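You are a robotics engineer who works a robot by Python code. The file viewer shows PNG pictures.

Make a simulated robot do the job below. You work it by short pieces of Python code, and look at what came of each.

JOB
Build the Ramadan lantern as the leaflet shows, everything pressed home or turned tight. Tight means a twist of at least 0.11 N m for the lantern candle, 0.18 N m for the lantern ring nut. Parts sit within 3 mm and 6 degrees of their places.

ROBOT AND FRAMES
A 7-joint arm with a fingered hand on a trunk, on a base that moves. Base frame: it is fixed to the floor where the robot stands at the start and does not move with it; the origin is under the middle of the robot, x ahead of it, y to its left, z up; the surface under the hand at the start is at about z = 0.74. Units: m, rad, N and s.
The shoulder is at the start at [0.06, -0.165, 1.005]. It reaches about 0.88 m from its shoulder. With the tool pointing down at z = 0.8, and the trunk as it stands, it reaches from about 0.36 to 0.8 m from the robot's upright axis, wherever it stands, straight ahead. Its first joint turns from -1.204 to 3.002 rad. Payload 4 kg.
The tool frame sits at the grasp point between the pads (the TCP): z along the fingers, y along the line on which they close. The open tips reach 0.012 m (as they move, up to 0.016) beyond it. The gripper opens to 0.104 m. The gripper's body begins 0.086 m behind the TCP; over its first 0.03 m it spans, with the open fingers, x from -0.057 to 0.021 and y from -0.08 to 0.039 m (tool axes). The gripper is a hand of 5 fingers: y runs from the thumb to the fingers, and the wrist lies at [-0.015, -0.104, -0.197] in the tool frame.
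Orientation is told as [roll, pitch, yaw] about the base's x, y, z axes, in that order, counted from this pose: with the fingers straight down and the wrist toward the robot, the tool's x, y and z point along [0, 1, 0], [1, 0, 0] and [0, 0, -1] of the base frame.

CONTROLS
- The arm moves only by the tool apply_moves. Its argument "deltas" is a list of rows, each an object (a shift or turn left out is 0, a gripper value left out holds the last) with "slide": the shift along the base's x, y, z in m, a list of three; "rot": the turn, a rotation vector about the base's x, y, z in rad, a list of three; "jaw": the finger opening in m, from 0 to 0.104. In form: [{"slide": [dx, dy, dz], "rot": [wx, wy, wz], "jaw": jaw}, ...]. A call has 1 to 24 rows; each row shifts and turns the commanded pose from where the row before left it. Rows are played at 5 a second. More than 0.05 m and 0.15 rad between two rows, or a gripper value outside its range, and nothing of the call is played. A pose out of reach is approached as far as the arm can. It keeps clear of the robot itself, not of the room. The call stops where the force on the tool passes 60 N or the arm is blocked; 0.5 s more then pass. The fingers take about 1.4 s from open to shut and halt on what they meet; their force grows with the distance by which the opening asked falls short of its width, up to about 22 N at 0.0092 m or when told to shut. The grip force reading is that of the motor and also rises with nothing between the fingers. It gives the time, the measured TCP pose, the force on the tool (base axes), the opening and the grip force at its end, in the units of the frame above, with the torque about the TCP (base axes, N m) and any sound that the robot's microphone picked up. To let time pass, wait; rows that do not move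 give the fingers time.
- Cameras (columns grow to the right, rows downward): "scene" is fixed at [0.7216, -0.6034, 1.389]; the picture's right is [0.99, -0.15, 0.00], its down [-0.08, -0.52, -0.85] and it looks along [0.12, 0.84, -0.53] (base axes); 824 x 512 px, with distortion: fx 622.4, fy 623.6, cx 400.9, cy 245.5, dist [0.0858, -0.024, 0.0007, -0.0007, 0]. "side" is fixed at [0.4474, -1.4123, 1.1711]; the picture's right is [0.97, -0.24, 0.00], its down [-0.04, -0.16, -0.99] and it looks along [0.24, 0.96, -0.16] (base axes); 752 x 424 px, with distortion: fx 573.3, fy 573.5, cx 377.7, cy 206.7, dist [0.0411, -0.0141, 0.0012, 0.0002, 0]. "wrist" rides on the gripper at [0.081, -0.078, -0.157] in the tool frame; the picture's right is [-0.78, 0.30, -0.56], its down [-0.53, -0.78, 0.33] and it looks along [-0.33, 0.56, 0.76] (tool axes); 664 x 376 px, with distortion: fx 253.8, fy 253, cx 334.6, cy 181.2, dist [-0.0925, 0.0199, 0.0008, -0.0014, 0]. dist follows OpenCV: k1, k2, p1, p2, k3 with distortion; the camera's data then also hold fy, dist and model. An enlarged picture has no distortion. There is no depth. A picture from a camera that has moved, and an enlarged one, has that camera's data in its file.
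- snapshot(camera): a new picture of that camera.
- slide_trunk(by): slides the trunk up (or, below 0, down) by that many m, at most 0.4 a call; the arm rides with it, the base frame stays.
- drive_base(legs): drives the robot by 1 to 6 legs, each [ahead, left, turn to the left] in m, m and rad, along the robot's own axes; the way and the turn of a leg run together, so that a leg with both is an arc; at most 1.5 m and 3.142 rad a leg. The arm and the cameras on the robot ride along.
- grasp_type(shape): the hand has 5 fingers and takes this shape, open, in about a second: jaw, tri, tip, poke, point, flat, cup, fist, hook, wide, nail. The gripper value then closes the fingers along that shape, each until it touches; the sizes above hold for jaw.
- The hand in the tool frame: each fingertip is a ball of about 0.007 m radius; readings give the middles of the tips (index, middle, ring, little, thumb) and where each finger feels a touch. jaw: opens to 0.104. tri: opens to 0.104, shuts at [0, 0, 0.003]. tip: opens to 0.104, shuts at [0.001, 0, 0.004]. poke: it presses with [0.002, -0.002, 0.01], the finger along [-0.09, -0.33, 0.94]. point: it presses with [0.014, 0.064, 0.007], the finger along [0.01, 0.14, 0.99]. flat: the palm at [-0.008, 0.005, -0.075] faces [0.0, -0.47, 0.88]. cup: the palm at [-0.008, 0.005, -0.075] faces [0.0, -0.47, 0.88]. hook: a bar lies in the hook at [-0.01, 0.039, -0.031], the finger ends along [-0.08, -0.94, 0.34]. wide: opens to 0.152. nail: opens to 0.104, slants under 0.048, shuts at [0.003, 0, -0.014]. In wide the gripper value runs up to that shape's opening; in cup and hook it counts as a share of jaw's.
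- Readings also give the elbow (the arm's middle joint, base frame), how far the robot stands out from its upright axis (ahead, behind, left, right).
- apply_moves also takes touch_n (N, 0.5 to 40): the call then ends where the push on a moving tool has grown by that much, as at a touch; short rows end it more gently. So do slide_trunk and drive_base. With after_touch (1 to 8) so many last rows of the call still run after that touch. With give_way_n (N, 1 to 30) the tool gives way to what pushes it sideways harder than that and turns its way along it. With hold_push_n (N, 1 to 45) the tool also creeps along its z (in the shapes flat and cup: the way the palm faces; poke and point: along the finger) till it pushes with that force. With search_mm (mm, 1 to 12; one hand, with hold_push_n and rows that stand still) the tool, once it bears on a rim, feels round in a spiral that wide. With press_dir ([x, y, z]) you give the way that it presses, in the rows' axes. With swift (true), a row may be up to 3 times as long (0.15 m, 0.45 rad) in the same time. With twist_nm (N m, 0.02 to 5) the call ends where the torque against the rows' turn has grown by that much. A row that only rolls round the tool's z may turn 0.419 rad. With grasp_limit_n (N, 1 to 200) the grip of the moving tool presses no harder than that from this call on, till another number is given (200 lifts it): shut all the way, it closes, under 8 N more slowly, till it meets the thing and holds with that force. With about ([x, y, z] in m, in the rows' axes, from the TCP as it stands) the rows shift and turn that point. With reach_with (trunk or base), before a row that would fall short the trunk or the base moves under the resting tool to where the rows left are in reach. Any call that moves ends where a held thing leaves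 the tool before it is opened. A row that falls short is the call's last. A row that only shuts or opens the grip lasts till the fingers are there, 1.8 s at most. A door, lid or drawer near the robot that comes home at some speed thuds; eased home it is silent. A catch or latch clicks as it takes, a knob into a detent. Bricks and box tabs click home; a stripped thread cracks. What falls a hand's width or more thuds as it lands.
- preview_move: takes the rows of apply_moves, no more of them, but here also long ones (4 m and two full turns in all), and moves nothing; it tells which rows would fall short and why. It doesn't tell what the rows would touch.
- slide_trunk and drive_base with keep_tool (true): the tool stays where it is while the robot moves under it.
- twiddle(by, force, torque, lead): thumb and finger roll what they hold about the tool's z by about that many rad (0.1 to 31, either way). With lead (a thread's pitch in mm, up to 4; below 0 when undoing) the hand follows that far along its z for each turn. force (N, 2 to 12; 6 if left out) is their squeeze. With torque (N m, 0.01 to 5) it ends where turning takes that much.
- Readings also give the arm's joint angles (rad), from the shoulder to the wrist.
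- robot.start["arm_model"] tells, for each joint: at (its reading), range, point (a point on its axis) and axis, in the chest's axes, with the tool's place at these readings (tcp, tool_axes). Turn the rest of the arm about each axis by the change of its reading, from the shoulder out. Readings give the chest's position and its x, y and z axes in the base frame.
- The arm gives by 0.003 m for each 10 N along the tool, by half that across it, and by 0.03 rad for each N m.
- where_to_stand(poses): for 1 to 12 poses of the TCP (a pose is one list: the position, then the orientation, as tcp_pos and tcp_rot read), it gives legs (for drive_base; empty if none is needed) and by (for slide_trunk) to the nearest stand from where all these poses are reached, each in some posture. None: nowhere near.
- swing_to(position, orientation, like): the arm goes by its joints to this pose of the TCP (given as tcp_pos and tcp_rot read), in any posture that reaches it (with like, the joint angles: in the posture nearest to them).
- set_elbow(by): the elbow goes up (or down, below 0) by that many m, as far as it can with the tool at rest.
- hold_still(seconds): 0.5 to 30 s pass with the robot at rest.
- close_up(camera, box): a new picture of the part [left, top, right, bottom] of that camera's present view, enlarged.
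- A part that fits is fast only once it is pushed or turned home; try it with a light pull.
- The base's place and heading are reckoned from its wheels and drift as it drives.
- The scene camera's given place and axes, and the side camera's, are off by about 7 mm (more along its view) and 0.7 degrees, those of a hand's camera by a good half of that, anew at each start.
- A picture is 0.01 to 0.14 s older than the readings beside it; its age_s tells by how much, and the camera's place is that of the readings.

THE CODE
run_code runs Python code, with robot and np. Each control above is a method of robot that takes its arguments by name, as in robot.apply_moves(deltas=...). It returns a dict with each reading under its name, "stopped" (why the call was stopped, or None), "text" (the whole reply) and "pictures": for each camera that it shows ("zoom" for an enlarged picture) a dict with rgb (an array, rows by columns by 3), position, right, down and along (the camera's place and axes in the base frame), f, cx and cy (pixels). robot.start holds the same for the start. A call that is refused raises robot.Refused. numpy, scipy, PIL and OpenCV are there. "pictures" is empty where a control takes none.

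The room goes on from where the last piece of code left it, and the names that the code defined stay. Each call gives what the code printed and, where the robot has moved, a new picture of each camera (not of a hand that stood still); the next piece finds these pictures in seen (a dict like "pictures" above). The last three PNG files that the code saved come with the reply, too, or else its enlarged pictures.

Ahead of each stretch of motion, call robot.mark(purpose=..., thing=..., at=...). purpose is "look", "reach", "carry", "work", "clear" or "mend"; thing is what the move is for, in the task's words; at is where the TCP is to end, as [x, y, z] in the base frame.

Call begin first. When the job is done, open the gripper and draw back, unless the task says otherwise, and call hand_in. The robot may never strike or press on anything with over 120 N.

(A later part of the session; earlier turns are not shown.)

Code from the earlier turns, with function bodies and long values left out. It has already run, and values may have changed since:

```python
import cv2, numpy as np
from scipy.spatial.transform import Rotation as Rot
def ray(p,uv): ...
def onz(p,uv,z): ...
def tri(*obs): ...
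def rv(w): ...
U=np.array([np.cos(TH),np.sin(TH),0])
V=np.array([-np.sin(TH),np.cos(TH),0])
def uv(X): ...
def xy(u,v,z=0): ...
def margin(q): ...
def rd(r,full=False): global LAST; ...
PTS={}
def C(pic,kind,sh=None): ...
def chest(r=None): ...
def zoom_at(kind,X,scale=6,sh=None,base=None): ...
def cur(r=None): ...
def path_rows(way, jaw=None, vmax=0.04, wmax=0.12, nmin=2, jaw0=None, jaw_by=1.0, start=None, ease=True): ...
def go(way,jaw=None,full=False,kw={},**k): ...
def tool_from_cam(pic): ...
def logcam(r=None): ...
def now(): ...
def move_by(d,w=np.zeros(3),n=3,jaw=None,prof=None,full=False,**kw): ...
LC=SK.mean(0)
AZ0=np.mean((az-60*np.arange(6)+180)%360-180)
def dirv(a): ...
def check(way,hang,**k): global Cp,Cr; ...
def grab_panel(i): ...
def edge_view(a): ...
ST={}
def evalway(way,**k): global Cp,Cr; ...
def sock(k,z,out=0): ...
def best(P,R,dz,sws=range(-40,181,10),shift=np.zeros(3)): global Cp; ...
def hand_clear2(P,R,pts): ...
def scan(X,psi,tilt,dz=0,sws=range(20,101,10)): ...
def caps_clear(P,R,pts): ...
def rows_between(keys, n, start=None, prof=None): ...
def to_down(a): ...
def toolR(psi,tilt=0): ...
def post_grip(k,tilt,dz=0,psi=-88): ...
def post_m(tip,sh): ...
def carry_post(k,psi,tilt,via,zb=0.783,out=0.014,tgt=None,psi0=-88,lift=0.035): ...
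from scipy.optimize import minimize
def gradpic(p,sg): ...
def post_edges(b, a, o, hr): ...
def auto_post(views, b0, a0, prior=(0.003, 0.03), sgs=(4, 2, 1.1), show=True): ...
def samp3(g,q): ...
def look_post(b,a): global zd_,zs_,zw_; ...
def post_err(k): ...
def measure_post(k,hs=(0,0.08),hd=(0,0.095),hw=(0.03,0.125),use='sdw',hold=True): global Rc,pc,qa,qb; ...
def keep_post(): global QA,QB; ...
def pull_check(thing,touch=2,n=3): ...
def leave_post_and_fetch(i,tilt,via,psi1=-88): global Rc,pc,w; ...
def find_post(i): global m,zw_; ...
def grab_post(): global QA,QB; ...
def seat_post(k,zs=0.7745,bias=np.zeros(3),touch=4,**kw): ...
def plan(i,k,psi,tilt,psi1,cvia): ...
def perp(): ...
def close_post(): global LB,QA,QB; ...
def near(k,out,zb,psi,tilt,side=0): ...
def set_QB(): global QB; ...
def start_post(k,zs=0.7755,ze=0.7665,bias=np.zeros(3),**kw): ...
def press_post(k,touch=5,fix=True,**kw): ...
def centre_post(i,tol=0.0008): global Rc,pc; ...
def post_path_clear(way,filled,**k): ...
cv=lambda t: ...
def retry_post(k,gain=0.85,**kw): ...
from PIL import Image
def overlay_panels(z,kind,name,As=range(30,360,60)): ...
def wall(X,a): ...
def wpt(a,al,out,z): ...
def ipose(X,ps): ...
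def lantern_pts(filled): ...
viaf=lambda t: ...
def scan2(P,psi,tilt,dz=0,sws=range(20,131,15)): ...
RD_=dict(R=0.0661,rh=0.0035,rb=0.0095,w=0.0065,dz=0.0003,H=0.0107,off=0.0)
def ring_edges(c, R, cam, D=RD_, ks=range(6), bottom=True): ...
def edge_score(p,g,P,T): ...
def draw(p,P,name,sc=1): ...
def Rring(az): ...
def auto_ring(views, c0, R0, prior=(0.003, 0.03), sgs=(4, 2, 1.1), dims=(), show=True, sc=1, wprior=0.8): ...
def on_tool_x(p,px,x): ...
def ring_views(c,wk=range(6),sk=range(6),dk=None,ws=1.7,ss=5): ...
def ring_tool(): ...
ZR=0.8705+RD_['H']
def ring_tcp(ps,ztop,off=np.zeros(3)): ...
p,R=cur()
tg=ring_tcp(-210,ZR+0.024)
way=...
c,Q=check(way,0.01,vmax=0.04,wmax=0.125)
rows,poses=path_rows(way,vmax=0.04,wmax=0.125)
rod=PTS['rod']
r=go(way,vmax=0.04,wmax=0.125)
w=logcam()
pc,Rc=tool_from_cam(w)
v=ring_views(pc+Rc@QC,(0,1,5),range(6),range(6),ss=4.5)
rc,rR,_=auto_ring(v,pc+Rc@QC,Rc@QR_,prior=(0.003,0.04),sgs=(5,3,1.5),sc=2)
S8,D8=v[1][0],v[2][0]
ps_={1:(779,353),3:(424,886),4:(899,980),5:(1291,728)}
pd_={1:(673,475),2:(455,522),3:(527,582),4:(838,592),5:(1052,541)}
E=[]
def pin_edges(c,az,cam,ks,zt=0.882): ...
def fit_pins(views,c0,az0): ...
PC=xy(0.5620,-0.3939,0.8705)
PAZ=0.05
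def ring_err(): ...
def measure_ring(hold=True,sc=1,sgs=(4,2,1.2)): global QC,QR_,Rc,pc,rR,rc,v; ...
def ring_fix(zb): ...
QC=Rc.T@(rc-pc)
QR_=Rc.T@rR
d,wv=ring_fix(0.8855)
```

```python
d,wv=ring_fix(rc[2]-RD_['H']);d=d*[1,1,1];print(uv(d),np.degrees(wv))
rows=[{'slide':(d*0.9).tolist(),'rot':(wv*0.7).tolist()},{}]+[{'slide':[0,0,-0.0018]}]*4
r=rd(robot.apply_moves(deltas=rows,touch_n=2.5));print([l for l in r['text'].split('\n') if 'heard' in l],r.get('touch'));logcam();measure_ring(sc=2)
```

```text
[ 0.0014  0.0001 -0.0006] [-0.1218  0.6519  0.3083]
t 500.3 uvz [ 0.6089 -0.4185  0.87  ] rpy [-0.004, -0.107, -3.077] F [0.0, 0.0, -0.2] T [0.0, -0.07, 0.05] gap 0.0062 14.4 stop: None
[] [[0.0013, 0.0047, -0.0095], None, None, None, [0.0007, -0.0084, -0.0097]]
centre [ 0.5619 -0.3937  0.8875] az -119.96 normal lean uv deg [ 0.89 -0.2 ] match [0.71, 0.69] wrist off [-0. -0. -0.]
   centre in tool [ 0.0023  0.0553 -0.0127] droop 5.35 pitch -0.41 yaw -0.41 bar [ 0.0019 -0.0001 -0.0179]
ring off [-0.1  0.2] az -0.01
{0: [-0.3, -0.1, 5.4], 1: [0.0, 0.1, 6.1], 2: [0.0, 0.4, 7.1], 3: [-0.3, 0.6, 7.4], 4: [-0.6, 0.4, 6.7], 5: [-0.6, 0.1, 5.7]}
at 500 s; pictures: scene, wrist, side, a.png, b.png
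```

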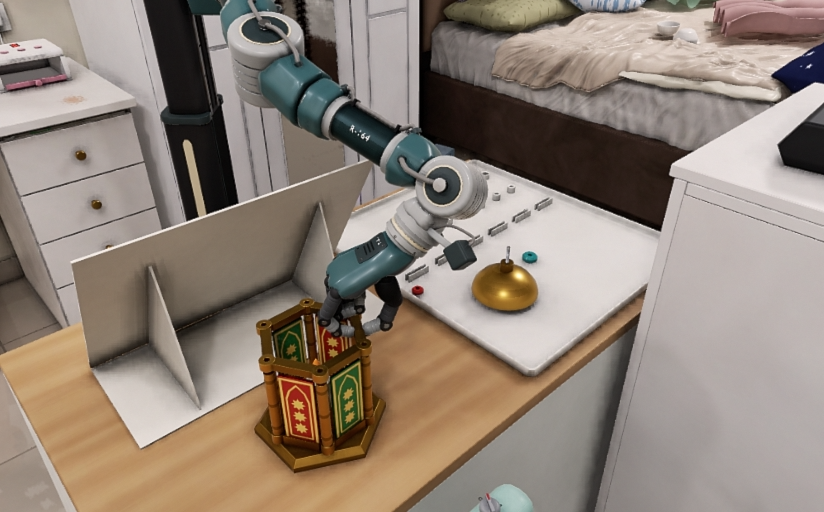

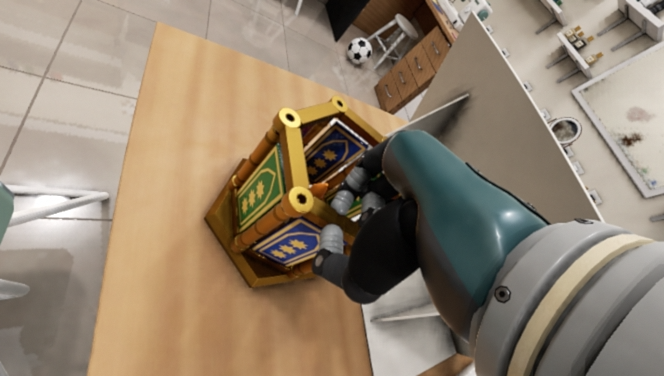

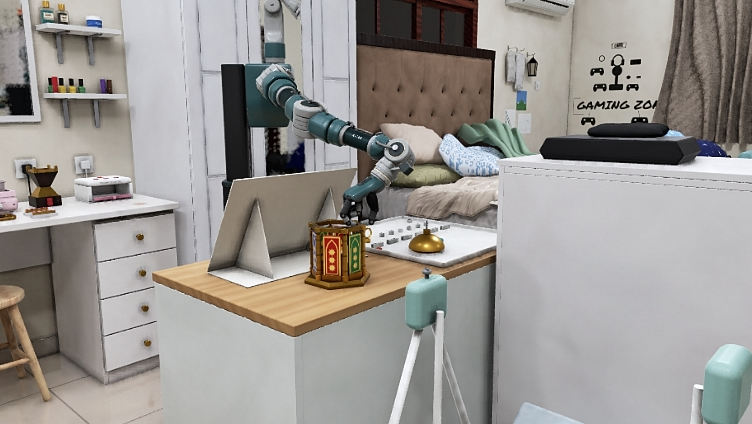

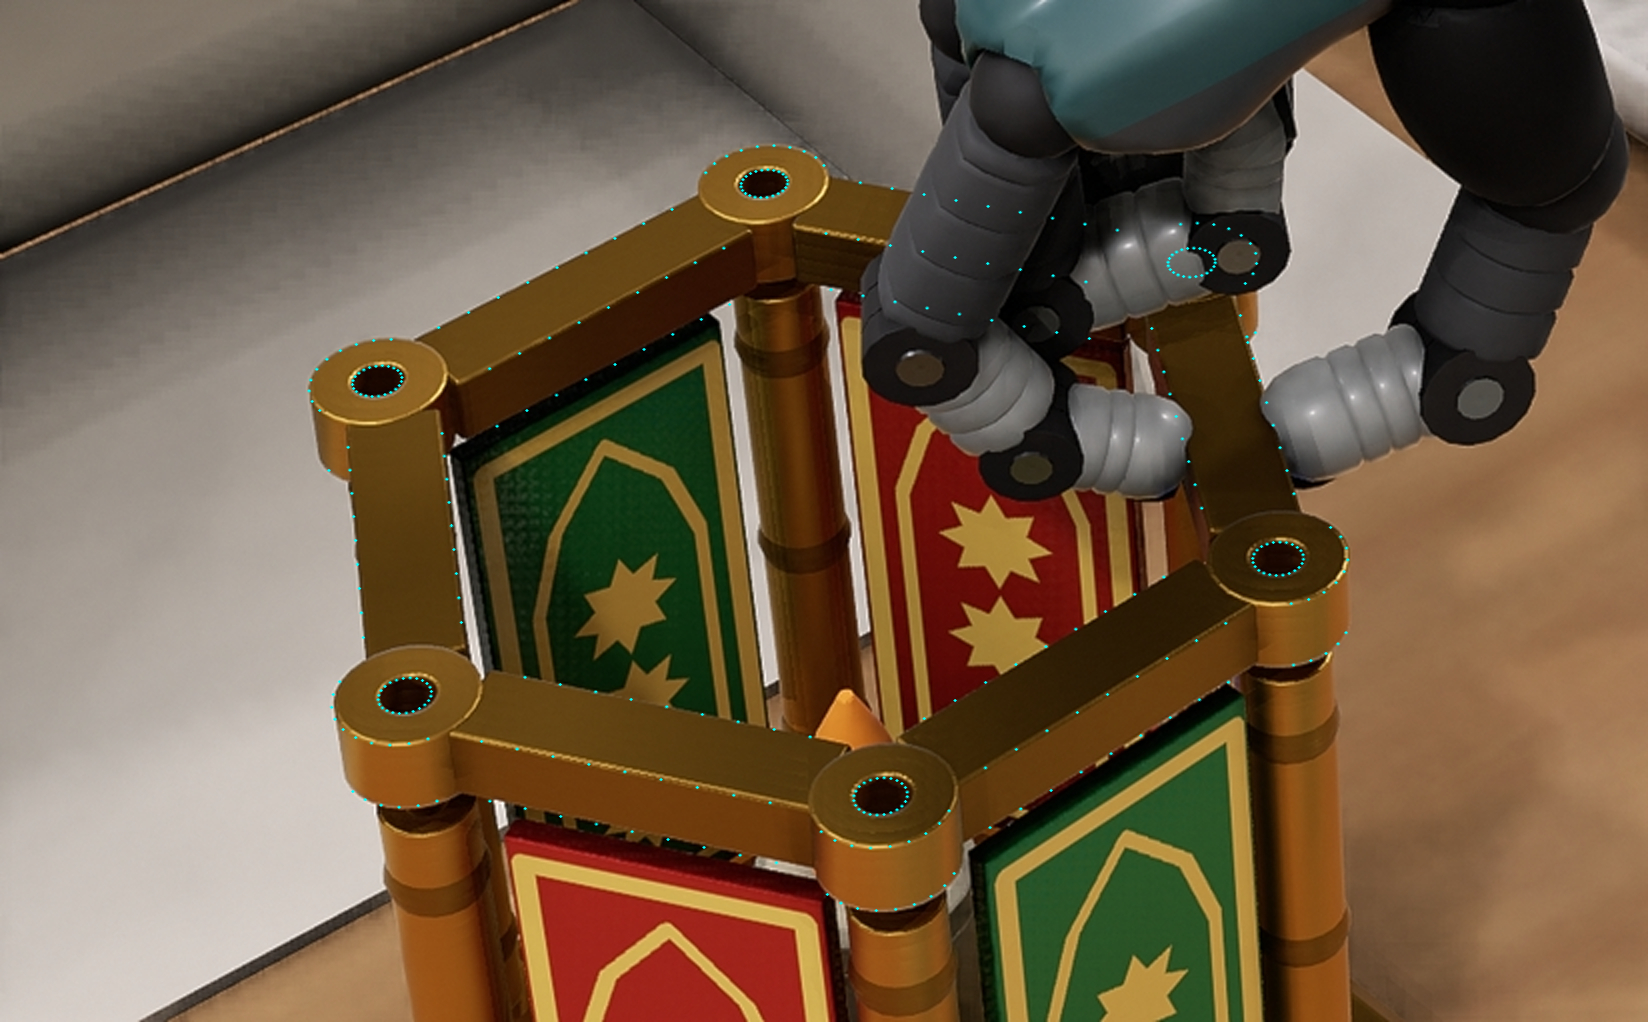

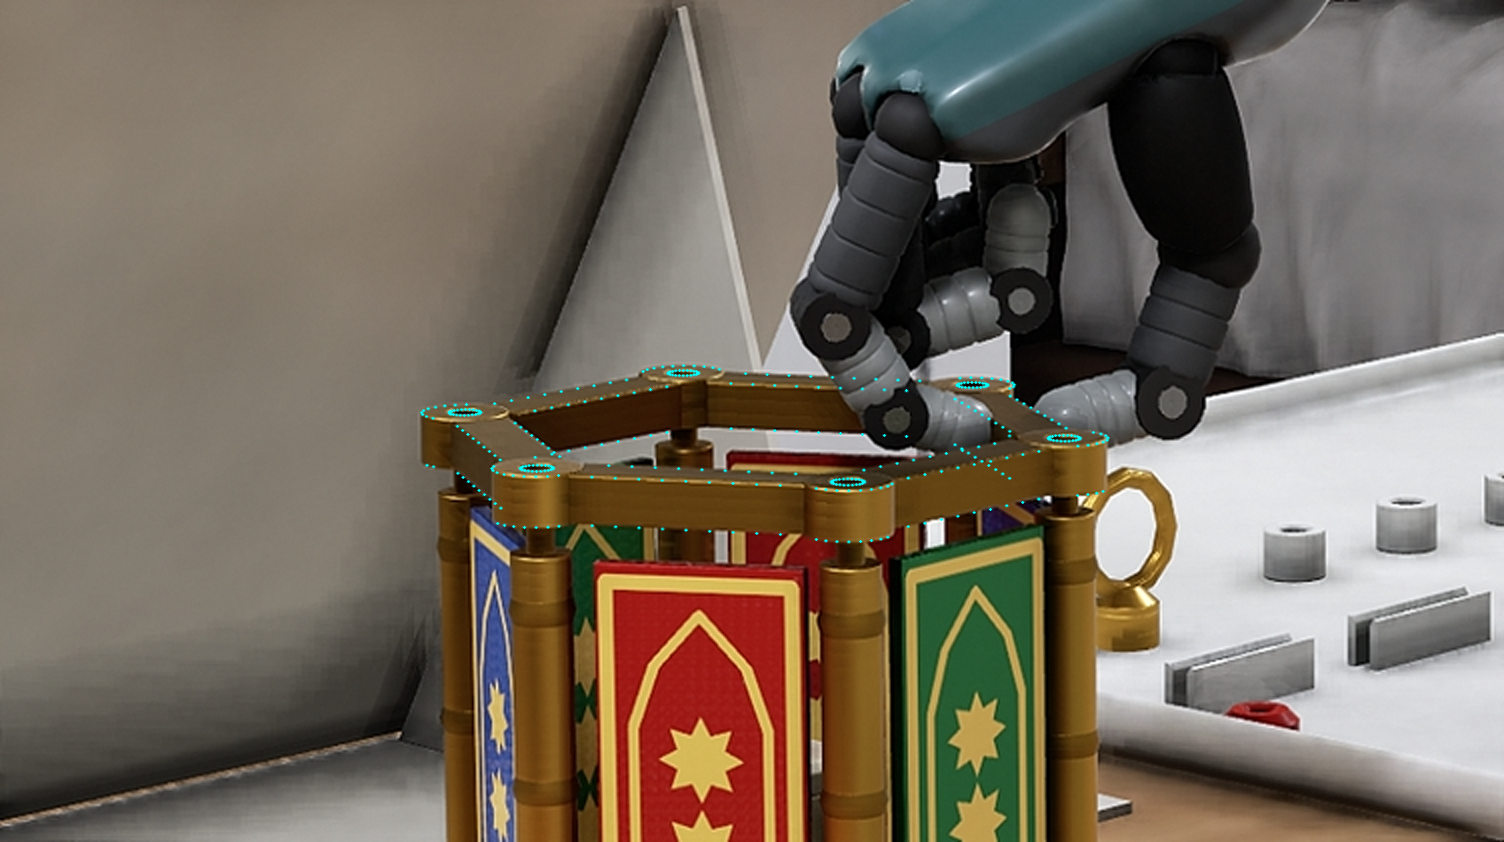

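```python
wv=to_down(-rR[:,2]);print(np.degrees(wv))
robot.mark(purpose='work',thing='top ring',at=(pc-[0,0,0.006]).tolist())
rows=[{'slide':[0,0,-0.001],'rot':(wv*0.6).tolist()},{'slide':[0,0,-0.0015],'rot':(wv*0.4).tolist()}]+[{'slide':[0,0,-0.0015]}]*5
r=rd(robot.apply_moves(deltas=rows,touch_n=6));print([l for l in r['text'].split('\n') if 'heard' in l],r.get('touch'));logcam();measure_ring(sc=2)
```

```text
[ 0.3351 -0.8424  0.    ]
t 502.2 uvz [ 0.6089 -0.4186  0.8644] rpy [-0.01, -0.095, -3.073] F [0.7, 0.4, 1.8] T [0.0, -0.1, -0.04] gap 0.0064 13.8 stop: stopped in row 7: the force on the tool changed by as much as was asked; the commanded pose now lies on the row's line, as far along as the tool got
['heard: snap'] [[0.0016, 0.0047, -0.0104], None, None, None, [0.0001, -0.008, -0.0091]]
centre [ 0.5616 -0.3944  0.8822] az -119.89 normal lean uv deg [-0.19  0.05] match [0.65, 0.65] wrist off [-0. -0. -0.]
   centre in tool [ 0.0024  0.0543 -0.0136] droop 5.58 pitch -0.52 yaw -0.49 bar [ 0.0018 -0.0011 -0.019 ]
ring off [-0.4 -0.5] az 0.06
{0: [-0.4, -0.7, 1.3], 1: [-0.2, -0.6, 1.1], 2: [-0.2, -0.4, 0.9], 3: [-0.4, -0.2, 0.8], 4: [-0.6, -0.4, 1.0], 5: [-0.6, -0.6, 1.2]}
at 502 s; pictures: scene, wrist, side, a.png, b.png
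```

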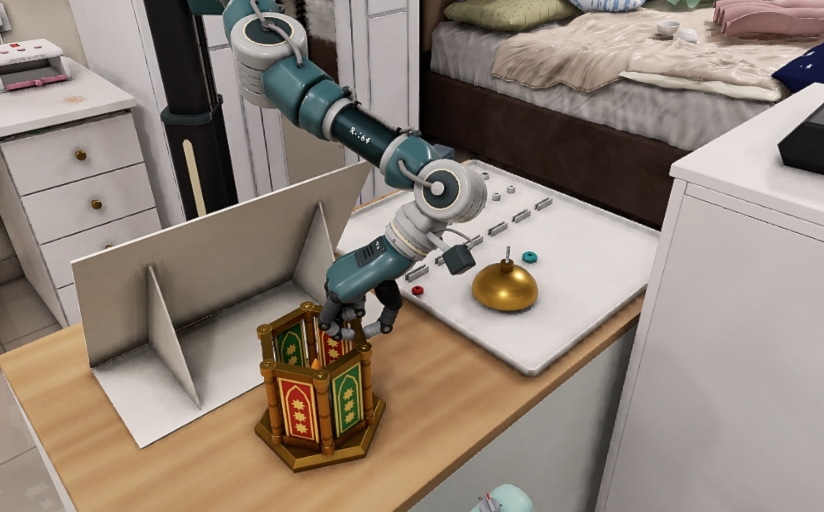

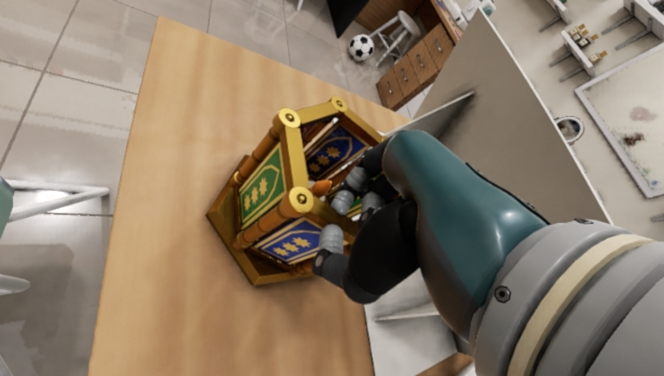

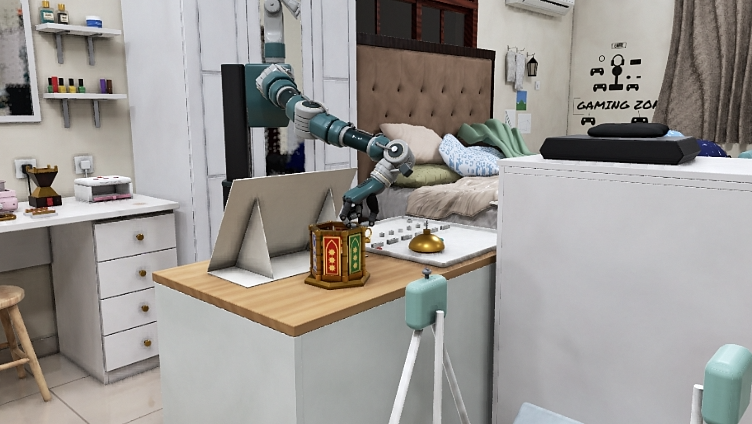

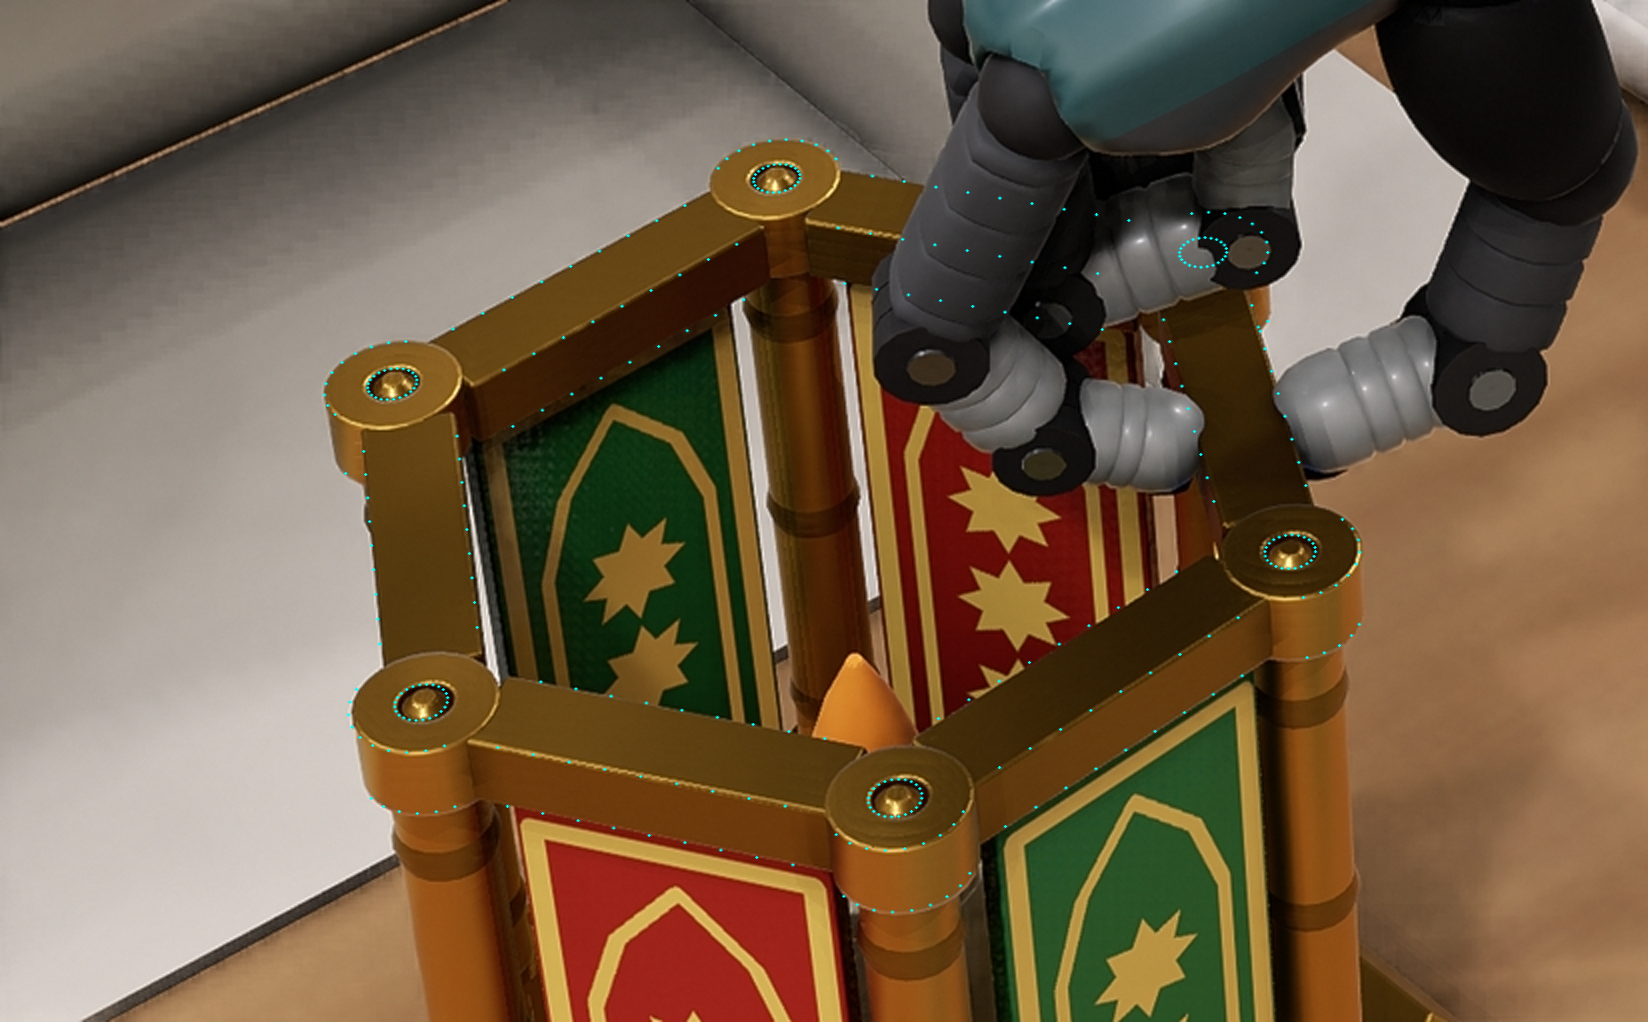

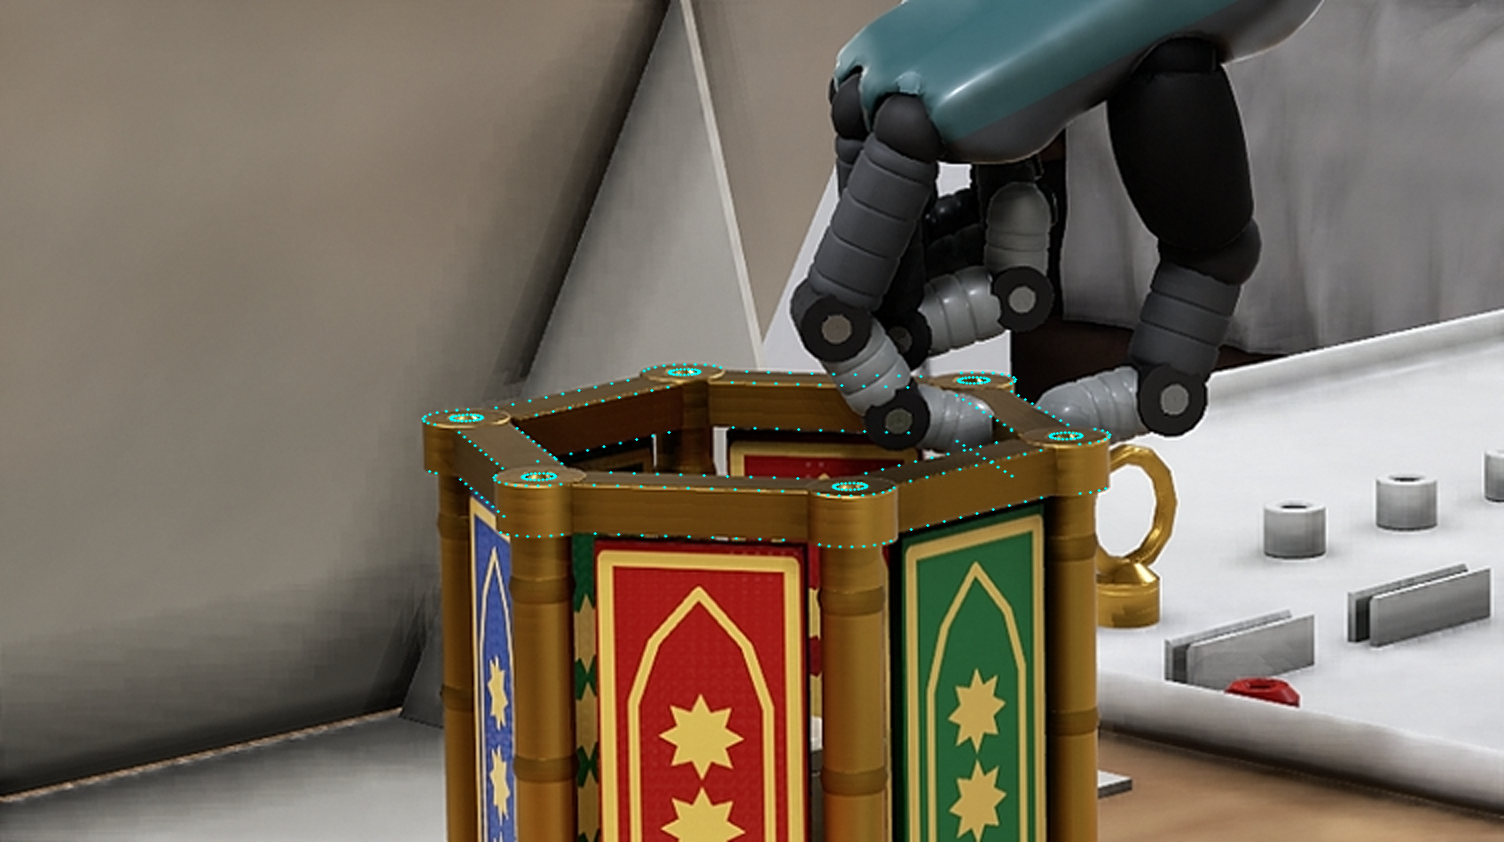

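```python
r=pull_check('top ring',touch=2.5,n=3);logcam();measure_ring(hold=False)
rod=PTS['rod'];print(uv(rod))
zs=zoom_at('scene',rod-[0,0,0.04],6);zd=zoom_at('side',rod-[0,0,0.04],6);DS,DD=C(zs,'scene'),C(zd,'side')
Image.fromarray(zs['rgb']).resize((1648,1024),Image.LANCZOS).save('a.png');Image.fromarray(zd['rgb']).resize((1504,848),Image.LANCZOS).save('b.png')
print(type(ST['dome']),ST['dome'].keys() if isinstance(ST['dome'],dict) else len(ST['dome']))
x=ST['dome'];Image.fromarray((x if isinstance(x,dict) else x[0])['rgb']).save('c.png');print(zs['rgb'].shape,zd['rgb'].shape)
```

```text
t 503.2 uvz [ 0.6089 -0.4185  0.8649] rpy [-0.01, -0.097, -3.073] F [-0.5, -2.5, -2.6] T [0.03, -0.05, -0.07] gap 0.0065 14.0 stop: stopped in row 3: the force on the tool changed by as much as was asked; the commanded pose now lies on the row's line, as far along as the tool got
[]
centre [ 0.5616 -0.3943  0.8822] az -119.83 normal lean uv deg [-0.23  0.04] match [0.65, 0.65] wrist off [-0. -0. -0.]
   centre in tool [ 0.0025  0.0541 -0.0131] droop 5.65 pitch -0.51 yaw -0.55 bar [ 0.0019 -0.0013 -0.0186]
ring off [-0.4 -0.4] az 0.12
{0: [-0.3, -0.6, 1.3], 1: [-0.2, -0.5, 1.1], 2: [-0.2, -0.3, 0.9], 3: [-0.3, -0.2, 0.8], 4: [-0.5, -0.3, 1.0], 5: [-0.5, -0.5, 1.2]}
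[ 0.9521 -0.3935  0.8404]
<class 'dict'> dict_keys(['position', 'right', 'down', 'along', 'f', 'cx', 'cy', 'age_s', 'rgb'])
(511, 824, 3) (421, 752, 3)
at 503 s; pictures: scene, wrist, side, a.png, b.png, c.png
```

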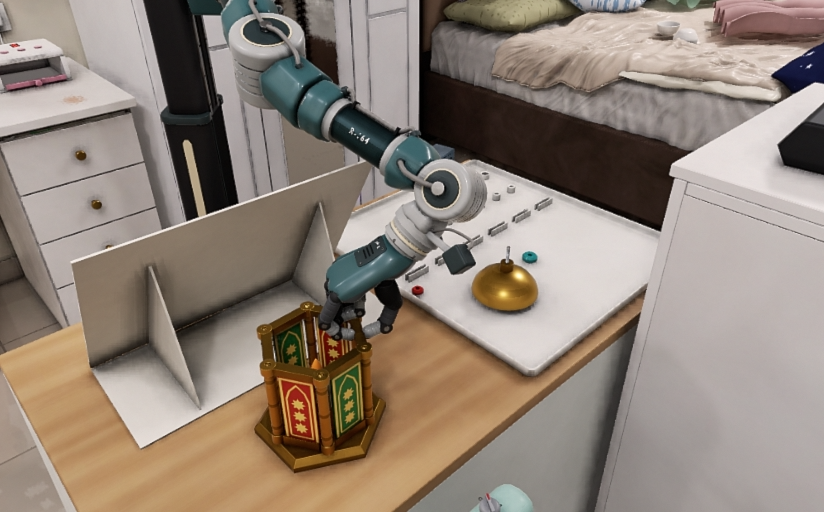

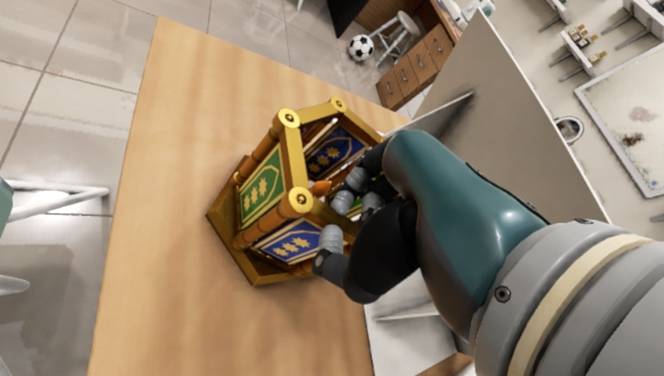

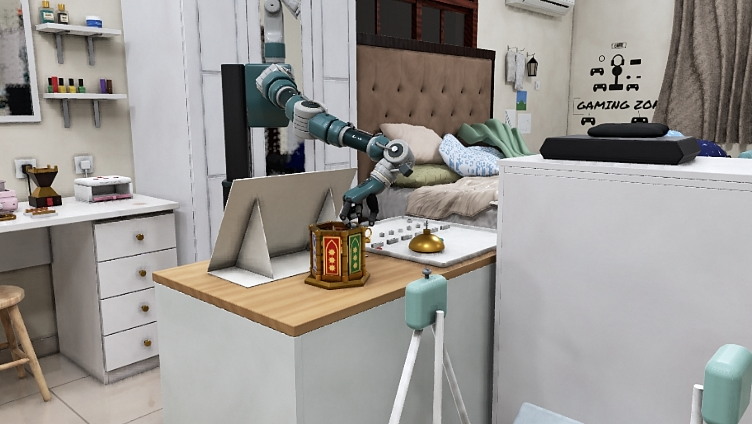

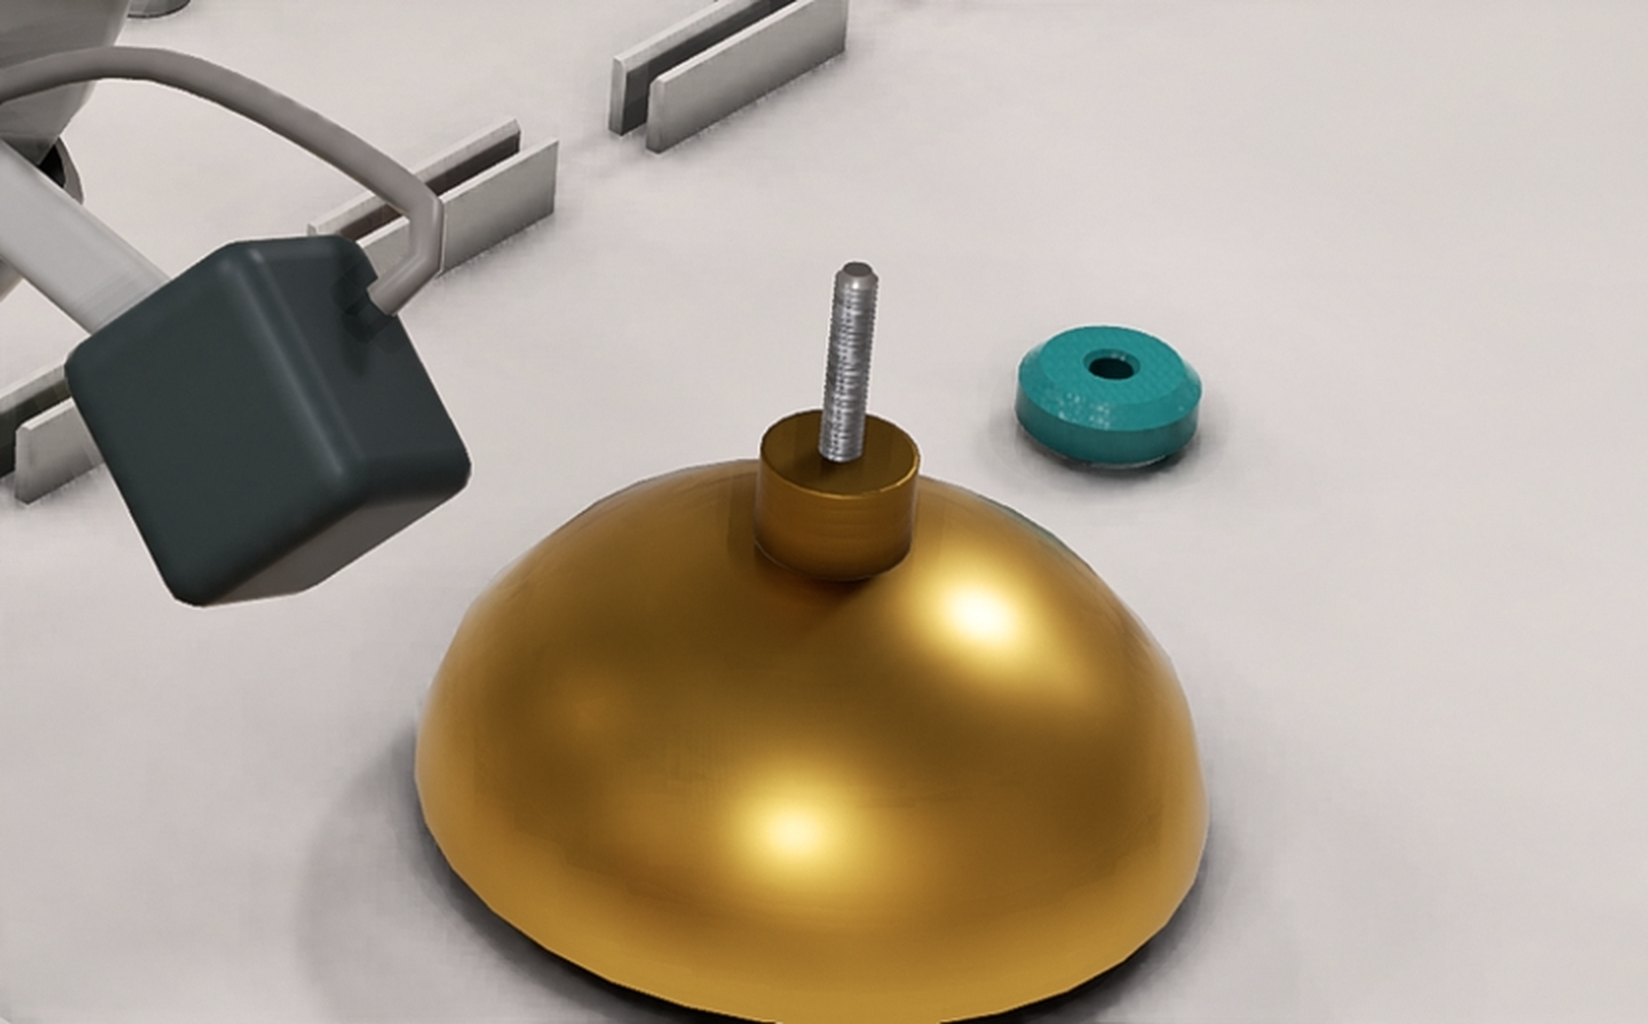

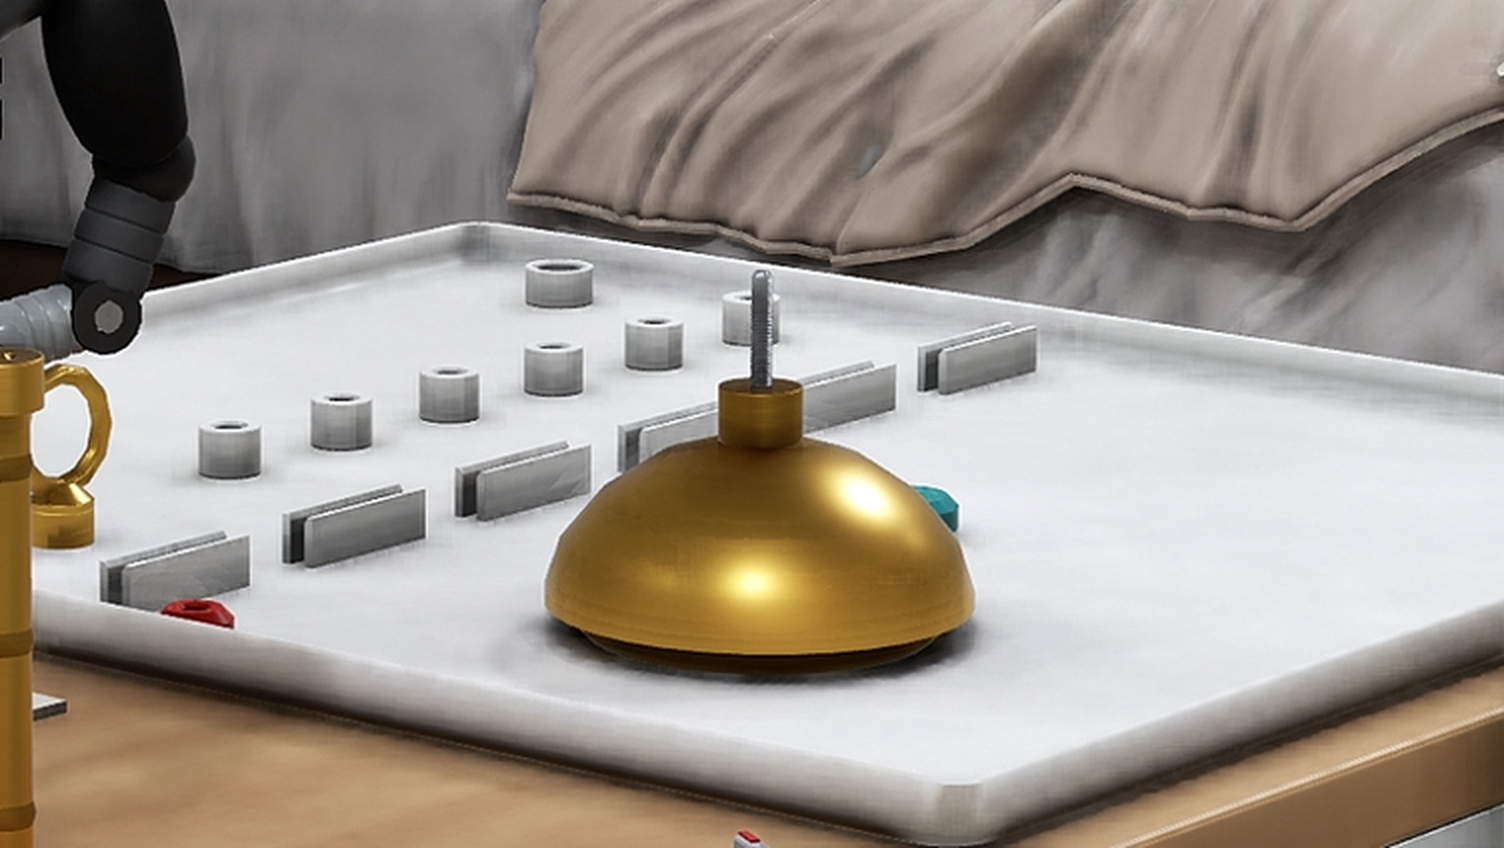

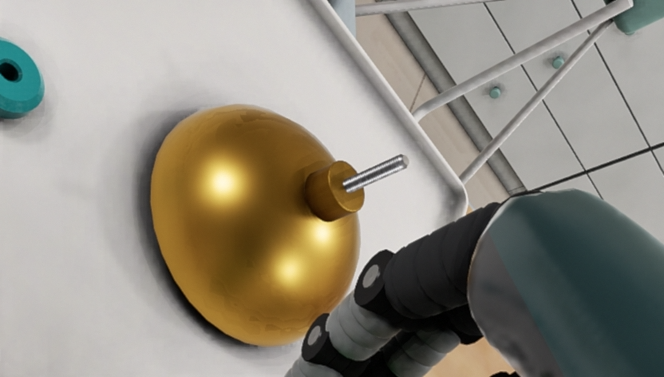

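```python
def px2(p,q,W=None):
    h,w=p['rgb'].shape[:2];W=W or ((1648,1024) if w==824 else (1504,848));return (np.array(q)+0.5)*[w/W[0],h/W[1]]-0.5
def on_axis_plane(p,q,X):
    o,d=ray(p,q);n=(o-X)*[1,1,0];n/=np.linalg.norm(n);P=o+d*((X-o)@n)/(d@n);return round(float((P-X)@np.cross([0,0,1.],n)),4),round(float(P[2]),4)
rt,e=tri((DS,px2(DS,(857,269))),(DD,px2(DD,(762,271))));print(uv(rt),e)
ct,e=tri((DS,px2(DS,(840,451))),(DD,px2(DD,(761,386))));print(uv(ct),e)
for n,q in dict(ctl=(719,386),ctr=(803,386),cbl=(720,441),cbr=(802,441),ml=(545,600),mr=(975,612),ll=(582,637),lr=(945,640),a=(620,475),b=(905,478),c=(570,530),d=(953,535)).items(): print(n,on_axis_plane(DD,px2(DD,q),ct))
def front(p,q,X,r):
    o=p['position'];n=(o-X)*[1,1,0];n/=np.linalg.norm(n);return on_axis_plane(p,q,X+n*r)
print('rim front',front(DD,px2(DD,(760,655)),ct,0.055),'lip front',front(DD,px2(DD,(760,675)),ct,0.047),'collar base',front(DD,px2(DD,(760,449)),ct,0.011),front(DS,px2(DS,(833,579)),ct,0.011))
tt=onz(DS,px2(DS,(1110,364)),0.759);print('teal top if z .759',uv(tt))
Wt=C(ST['teal'],'wrist');Image.fromarray(ST['teal']['rgb']).save('a.png');Image.fromarray(ST['nut']['rgb']).save('b.png')
```

```text
[ 0.951  -0.3942  0.8414] [0.0, 0.0]
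[ 0.9516 -0.3938  0.8112] [0.0, 0.0]
ctl (-0.0109, 0.811)
ctr (0.0108, 0.8113)
cbl (-0.0105, 0.7966)
cbr (0.0107, 0.7969)
ml (-0.0557, 0.7538)
mr (0.0559, 0.7524)
ll (-0.046, 0.7441)
lr (0.0483, 0.7449)
a (-0.0363, 0.7872)
b (0.0374, 0.7875)
c (-0.0493, 0.7725)
d (0.05, 0.7727)
rim front (0.0004, 0.7537) lip front (0.0004, 0.7465) collar base (-0.0001, 0.797) (0.0007, 0.7972)
teal top if z .759 [ 1.0653 -0.3618  0.759 ]
at 503 s; pictures: a.png, b.png
```

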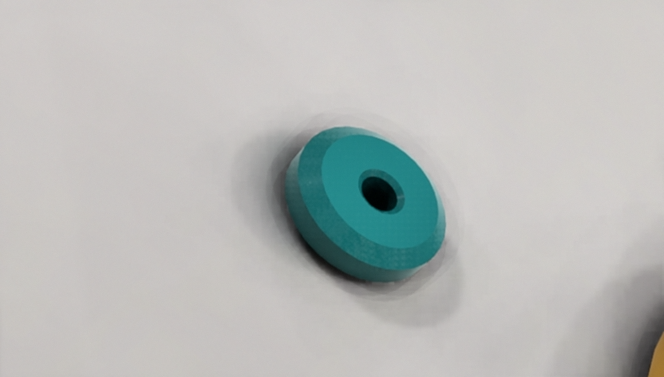

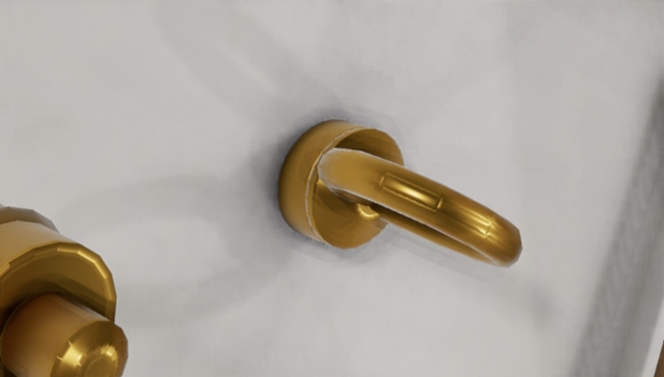

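```python
def lathe_edges(c,a,cam,M):
    # M: dict(sil=[(r,z,nr,nz)], circ=[(r,z,half angle about the near side)])
    lc=cam-c;cz=lc@a;e1=lc-a*cz;rho=np.linalg.norm(e1);e1/=rho;e2=np.cross(a,e1);P=[];T=[]
    for r_,z,nr,nz in M['sil']:
        cs=(r_-nz*(cz-z)/nr)/rho
        if abs(cs)>=1: cs=np.sign(cs)
        for sg in(-1,1):
            e=e1*cs+e2*sg*np.sqrt(1-cs*cs);p=c+e*r_+a*z;t=np.cross(e*nr+a*nz,cam-p);P.append(p);T.append(t/np.linalg.norm(t))
    for r_,z,h,n in M['circ']:
        for t in np.radians(np.linspace(-h,h,n)): P.append(c+(e1*np.cos(t)+e2*np.sin(t))*r_+a*z);T.append(-e1*np.sin(t)+e2*np.cos(t))
    return np.array(P),np.array(T)
def auto_lathe(views,c0,a0,M,prior=(0.003,0.03),sgs=(4,2,1.1),show=True,sc=1,wprior=0.8,quiet=False):
    x=np.zeros(8);f1=np.cross(a0,[1,0,0]);f1/=np.linalg.norm(f1);f2=np.cross(a0,f1)
    def pose(x):
        a=a0+(f1*x[3]+f2*x[4])*0.02;return c0+x[:3]*1e-3,a/np.linalg.norm(a)
    for sg in sgs:
        G=[gradpic(v[0],sg) for v in views]
        def f(x,each=False):
            c,a=pose(x);out=[]
            for v,g in zip(views,G):
                p,isw=v[:2];e=edge_score(p,g,*lathe_edges(c+(x[5:]*1e-3 if isw else 0),a,p['position'],v[2] if len(v)>2 else M));out.append(round(float(e.mean()),2) if each else e.sum())
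            if each: return out
            return -sum(out)+0.5*np.sum((x[:3]*1e-3/prior[0])**2)+0.5*np.sum((x[3:5]*0.02/prior[1])**2)+0.5*np.sum((x[5:]/wprior)**2)
        x=minimize(f,x,method='L-BFGS-B',options=dict(eps=0.03,maxiter=40)).x
    c,a=pose(x)
    if not quiet: print('at',uv(c),'lean uv deg',np.degrees(uv(a)[:2]).round(2),'match',f(x,True),'wrist off',uv(x[5:]).round(1))
    if show:
        for n,v in zip('abc',views): draw(v[0],lathe_edges(c+(x[5:]*1e-3 if v[1] else 0),a,v[0]['position'],v[2] if len(v)>2 else M)[0],n+'.png',sc)
    return c,a
sil=[(0.003,z,1,0) for z in np.linspace(0.008,0.028,8)]+[(0.0108,z,1,0) for z in np.linspace(-0.012,-0.001,5)]
sil+=[(0.0558*np.cos(t),-0.0575+0.044*np.sin(t),np.cos(t)/0.0558,np.sin(t)/0.044) for t in np.radians(np.linspace(3,54,16))]
DOME=dict(sil=sil,circ=[(0.0106,0,150,17),(0.0108,-0.0142,70,7),(0.0558,-0.0575,80,25),(0.002,0.0302,180,7)])
Z=np.array([0,0,1.])
DS=C(zoom_at('scene',ct-[0,0,0.025],5),'scene')
dc,da=auto_lathe([(DS,0),(DD,0),(C(ST['dome'],'wrist'),1)],ct,Z,DOME,sgs=(2.5,1.2),prior=(0.003,0.01))
Cp0,Cr=chest();Cp=Cp0.copy();ROLL=-4
for ps_ in(-130,-145,-160): print('pick',ps_,scan2(dc-[0,0,0.003],ps_,0,0.05))
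for dz in(0.05,0.1):
  for ps_ in(-150,-165,-180): print('place',dz,ps_,scan2(np.r_[PC[:2],0.955],ps_,0,dz))
```

```text
at [ 0.9524 -0.3931  0.8104] lean uv deg [0.23 0.24] match [0.74, 0.74, 0.68] wrist off [ 0.1 -0.4 -0.6]
pick -130 d0.572 50:126(0.3) 65:104(0.7) 80:83(0.7) 95:67(0.6) 110:61(0.5) 125:67(0.5)
pick -145 d0.596 50:140(0.3) 65:120(0.6) 80:99(0.6) 95:83(0.5) 110:76(0.4) 125:79(0.4)
pick -160 d0.622 35:169(0.1) 50:152(0.4) 65:134(0.6) 80:117(0.5) 95:103(0.4) 110:96(0.4) 125:97(0.3)
place 0.05 -150 d0.512 20:92(0.1) 20:92(0.6) 35:92(0.7) 50:92(0.8) 65:92(0.6) 80:92(0.1) 80:92(0.2) 95:92(0.4) 95:92(0.1) 110:92(0.5) 110:92(0.1) 125:92(0.5) 125:92(0.1)
place 0.05 -165 d0.532 20:101(0.5) 35:101(0.7) 50:101(0.8) 65:101(0.5) 80:101(0.3) 95:101(0.4) 110:101(0.4) 125:94(0.3)
place 0.05 -180 d0.558 20:113(0.3) 35:113(0.4) 50:113(0.6) 65:113(0.1) 80:113(0.4) 95:113(0.3) 110:110(0.2) 125:90(0.2)
place 0.1 -150 d0.530 20:92(0.4) 35:92(0.7) 50:92(0.9) 80:92(0.3) 95:92(0.5) 110:92(0.6) 125:92(0.6) 125:92(0.1)
place 0.1 -165 d0.550 20:101(0.2) 35:101(0.3) 50:101(0.4) 65:101(0.5) 80:101(0.6) 95:101(0.5) 110:101(0.5) 125:101(0.4)
place 0.1 -180 d0.575 50:113(0.2) 65:113(0.6) 80:113(0.5) 95:113(0.4) 110:113(0.3) 125:108(0.3)
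at 503 s; pictures: a.png, b.png, c.png
```

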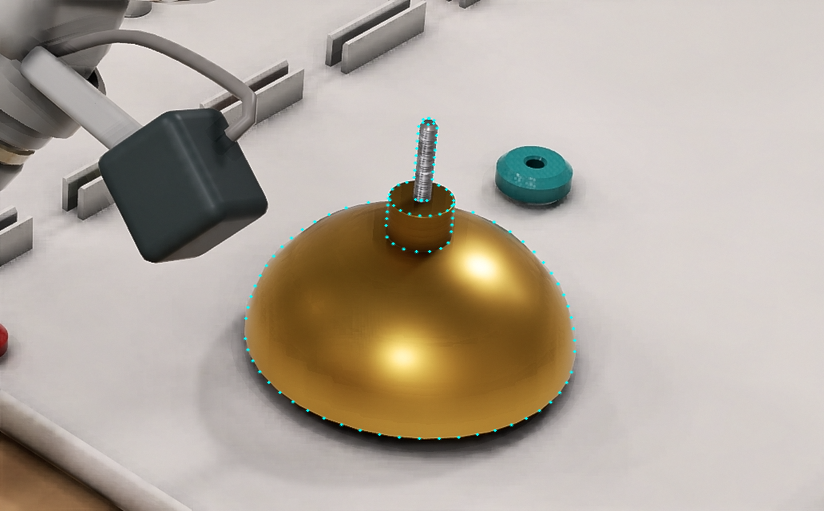

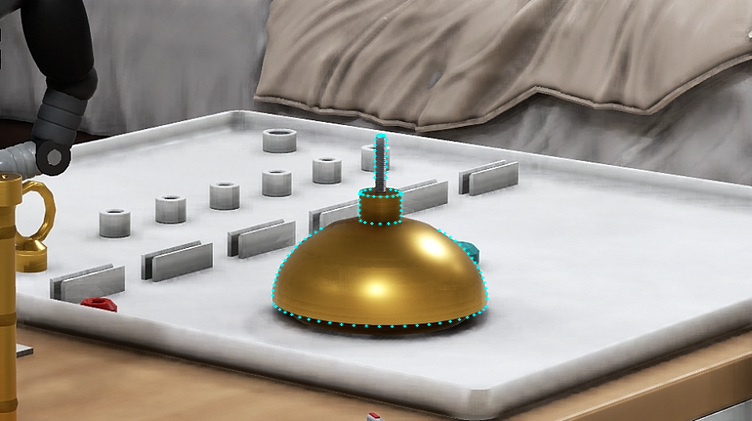

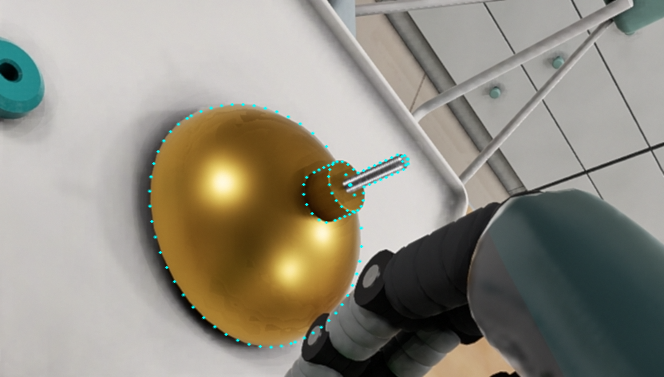

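```python
p,R=cur();robot.mark(purpose='clear',thing='top ring',at=(p+[0,0,0.06]).tolist())
rd(robot.apply_moves(deltas=[{'jaw':0.026}]))
r=rd(robot.slide_trunk(by=0.06));r=rd(robot.grasp_type(shape='tri'))
ROLL=-3.5;TG=np.array([0.0003,-0.0015,0.0033]);psd=-155
g=np.r_[dc[:2],0.8065]-toolR(psd,0)@TG
way=[(xy(0.72,-0.405,0.922),-190,0),(xy(0.89,-0.395,0.885),-163,0),(g+[0,0,0.038],-156,0),(g+[0,0,0.008],psd,0)]
c,Q=check(way,0.01,vmax=0.04,wmax=0.13);assert c>0.03 and min(margin(q) for q in Q)>0.1
rows,poses=path_rows(way,0.042,vmax=0.04,wmax=0.13,jaw_by=0.85)
for (P,R),x in zip(poses,rows): print(uv(P).round(3),round(x['jaw'],3))
```

```text
t 504.8 uvz [ 0.6114 -0.4184  0.8657] rpy [-0.011, -0.097, -3.074] F [-0.4, -0.4, -0.1] T [-0.02, 0.01, 0.01] gap 0.0265 0.1 stop: None
t 506.2 uvz [ 0.6102 -0.4189  0.9251] rpy [-0.011, -0.097, -3.074] F [0.5, -0.9, 1.2] T [0.01, 0.03, 0.0] gap 0.0261 0.1 stop: None
t 507.1 uvz [ 0.6103 -0.4181  0.9253] rpy [-0.011, -0.097, -3.074] F [0.9, 0.1, -0.5] T [-0.03, -0.02, 0.01] gap 0.0984 0.0 stop: None
rows 11 min clear 0.089 at row 6 min margin 0.16 err 0.0000 max dq 0.21 end sw 105 [ 0.79  0.67 -1.04  0.9   0.5  -1.6   2.2 ]
[ 0.63  -0.415  0.925] 0.095
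[ 0.67  -0.41   0.924] 0.088
[ 0.71  -0.406  0.923] 0.081
[ 0.75  -0.403  0.919] 0.074
[ 0.79  -0.4    0.913] 0.067
[ 0.829 -0.398  0.904] 0.061
[ 0.868 -0.396  0.892] 0.054
[ 0.906 -0.394  0.879] 0.047
[ 0.943 -0.394  0.861] 0.042
[ 0.951 -0.393  0.832] 0.042
[ 0.951 -0.393  0.818] 0.042
at 507 s; pictures: scene, wrist, side
```

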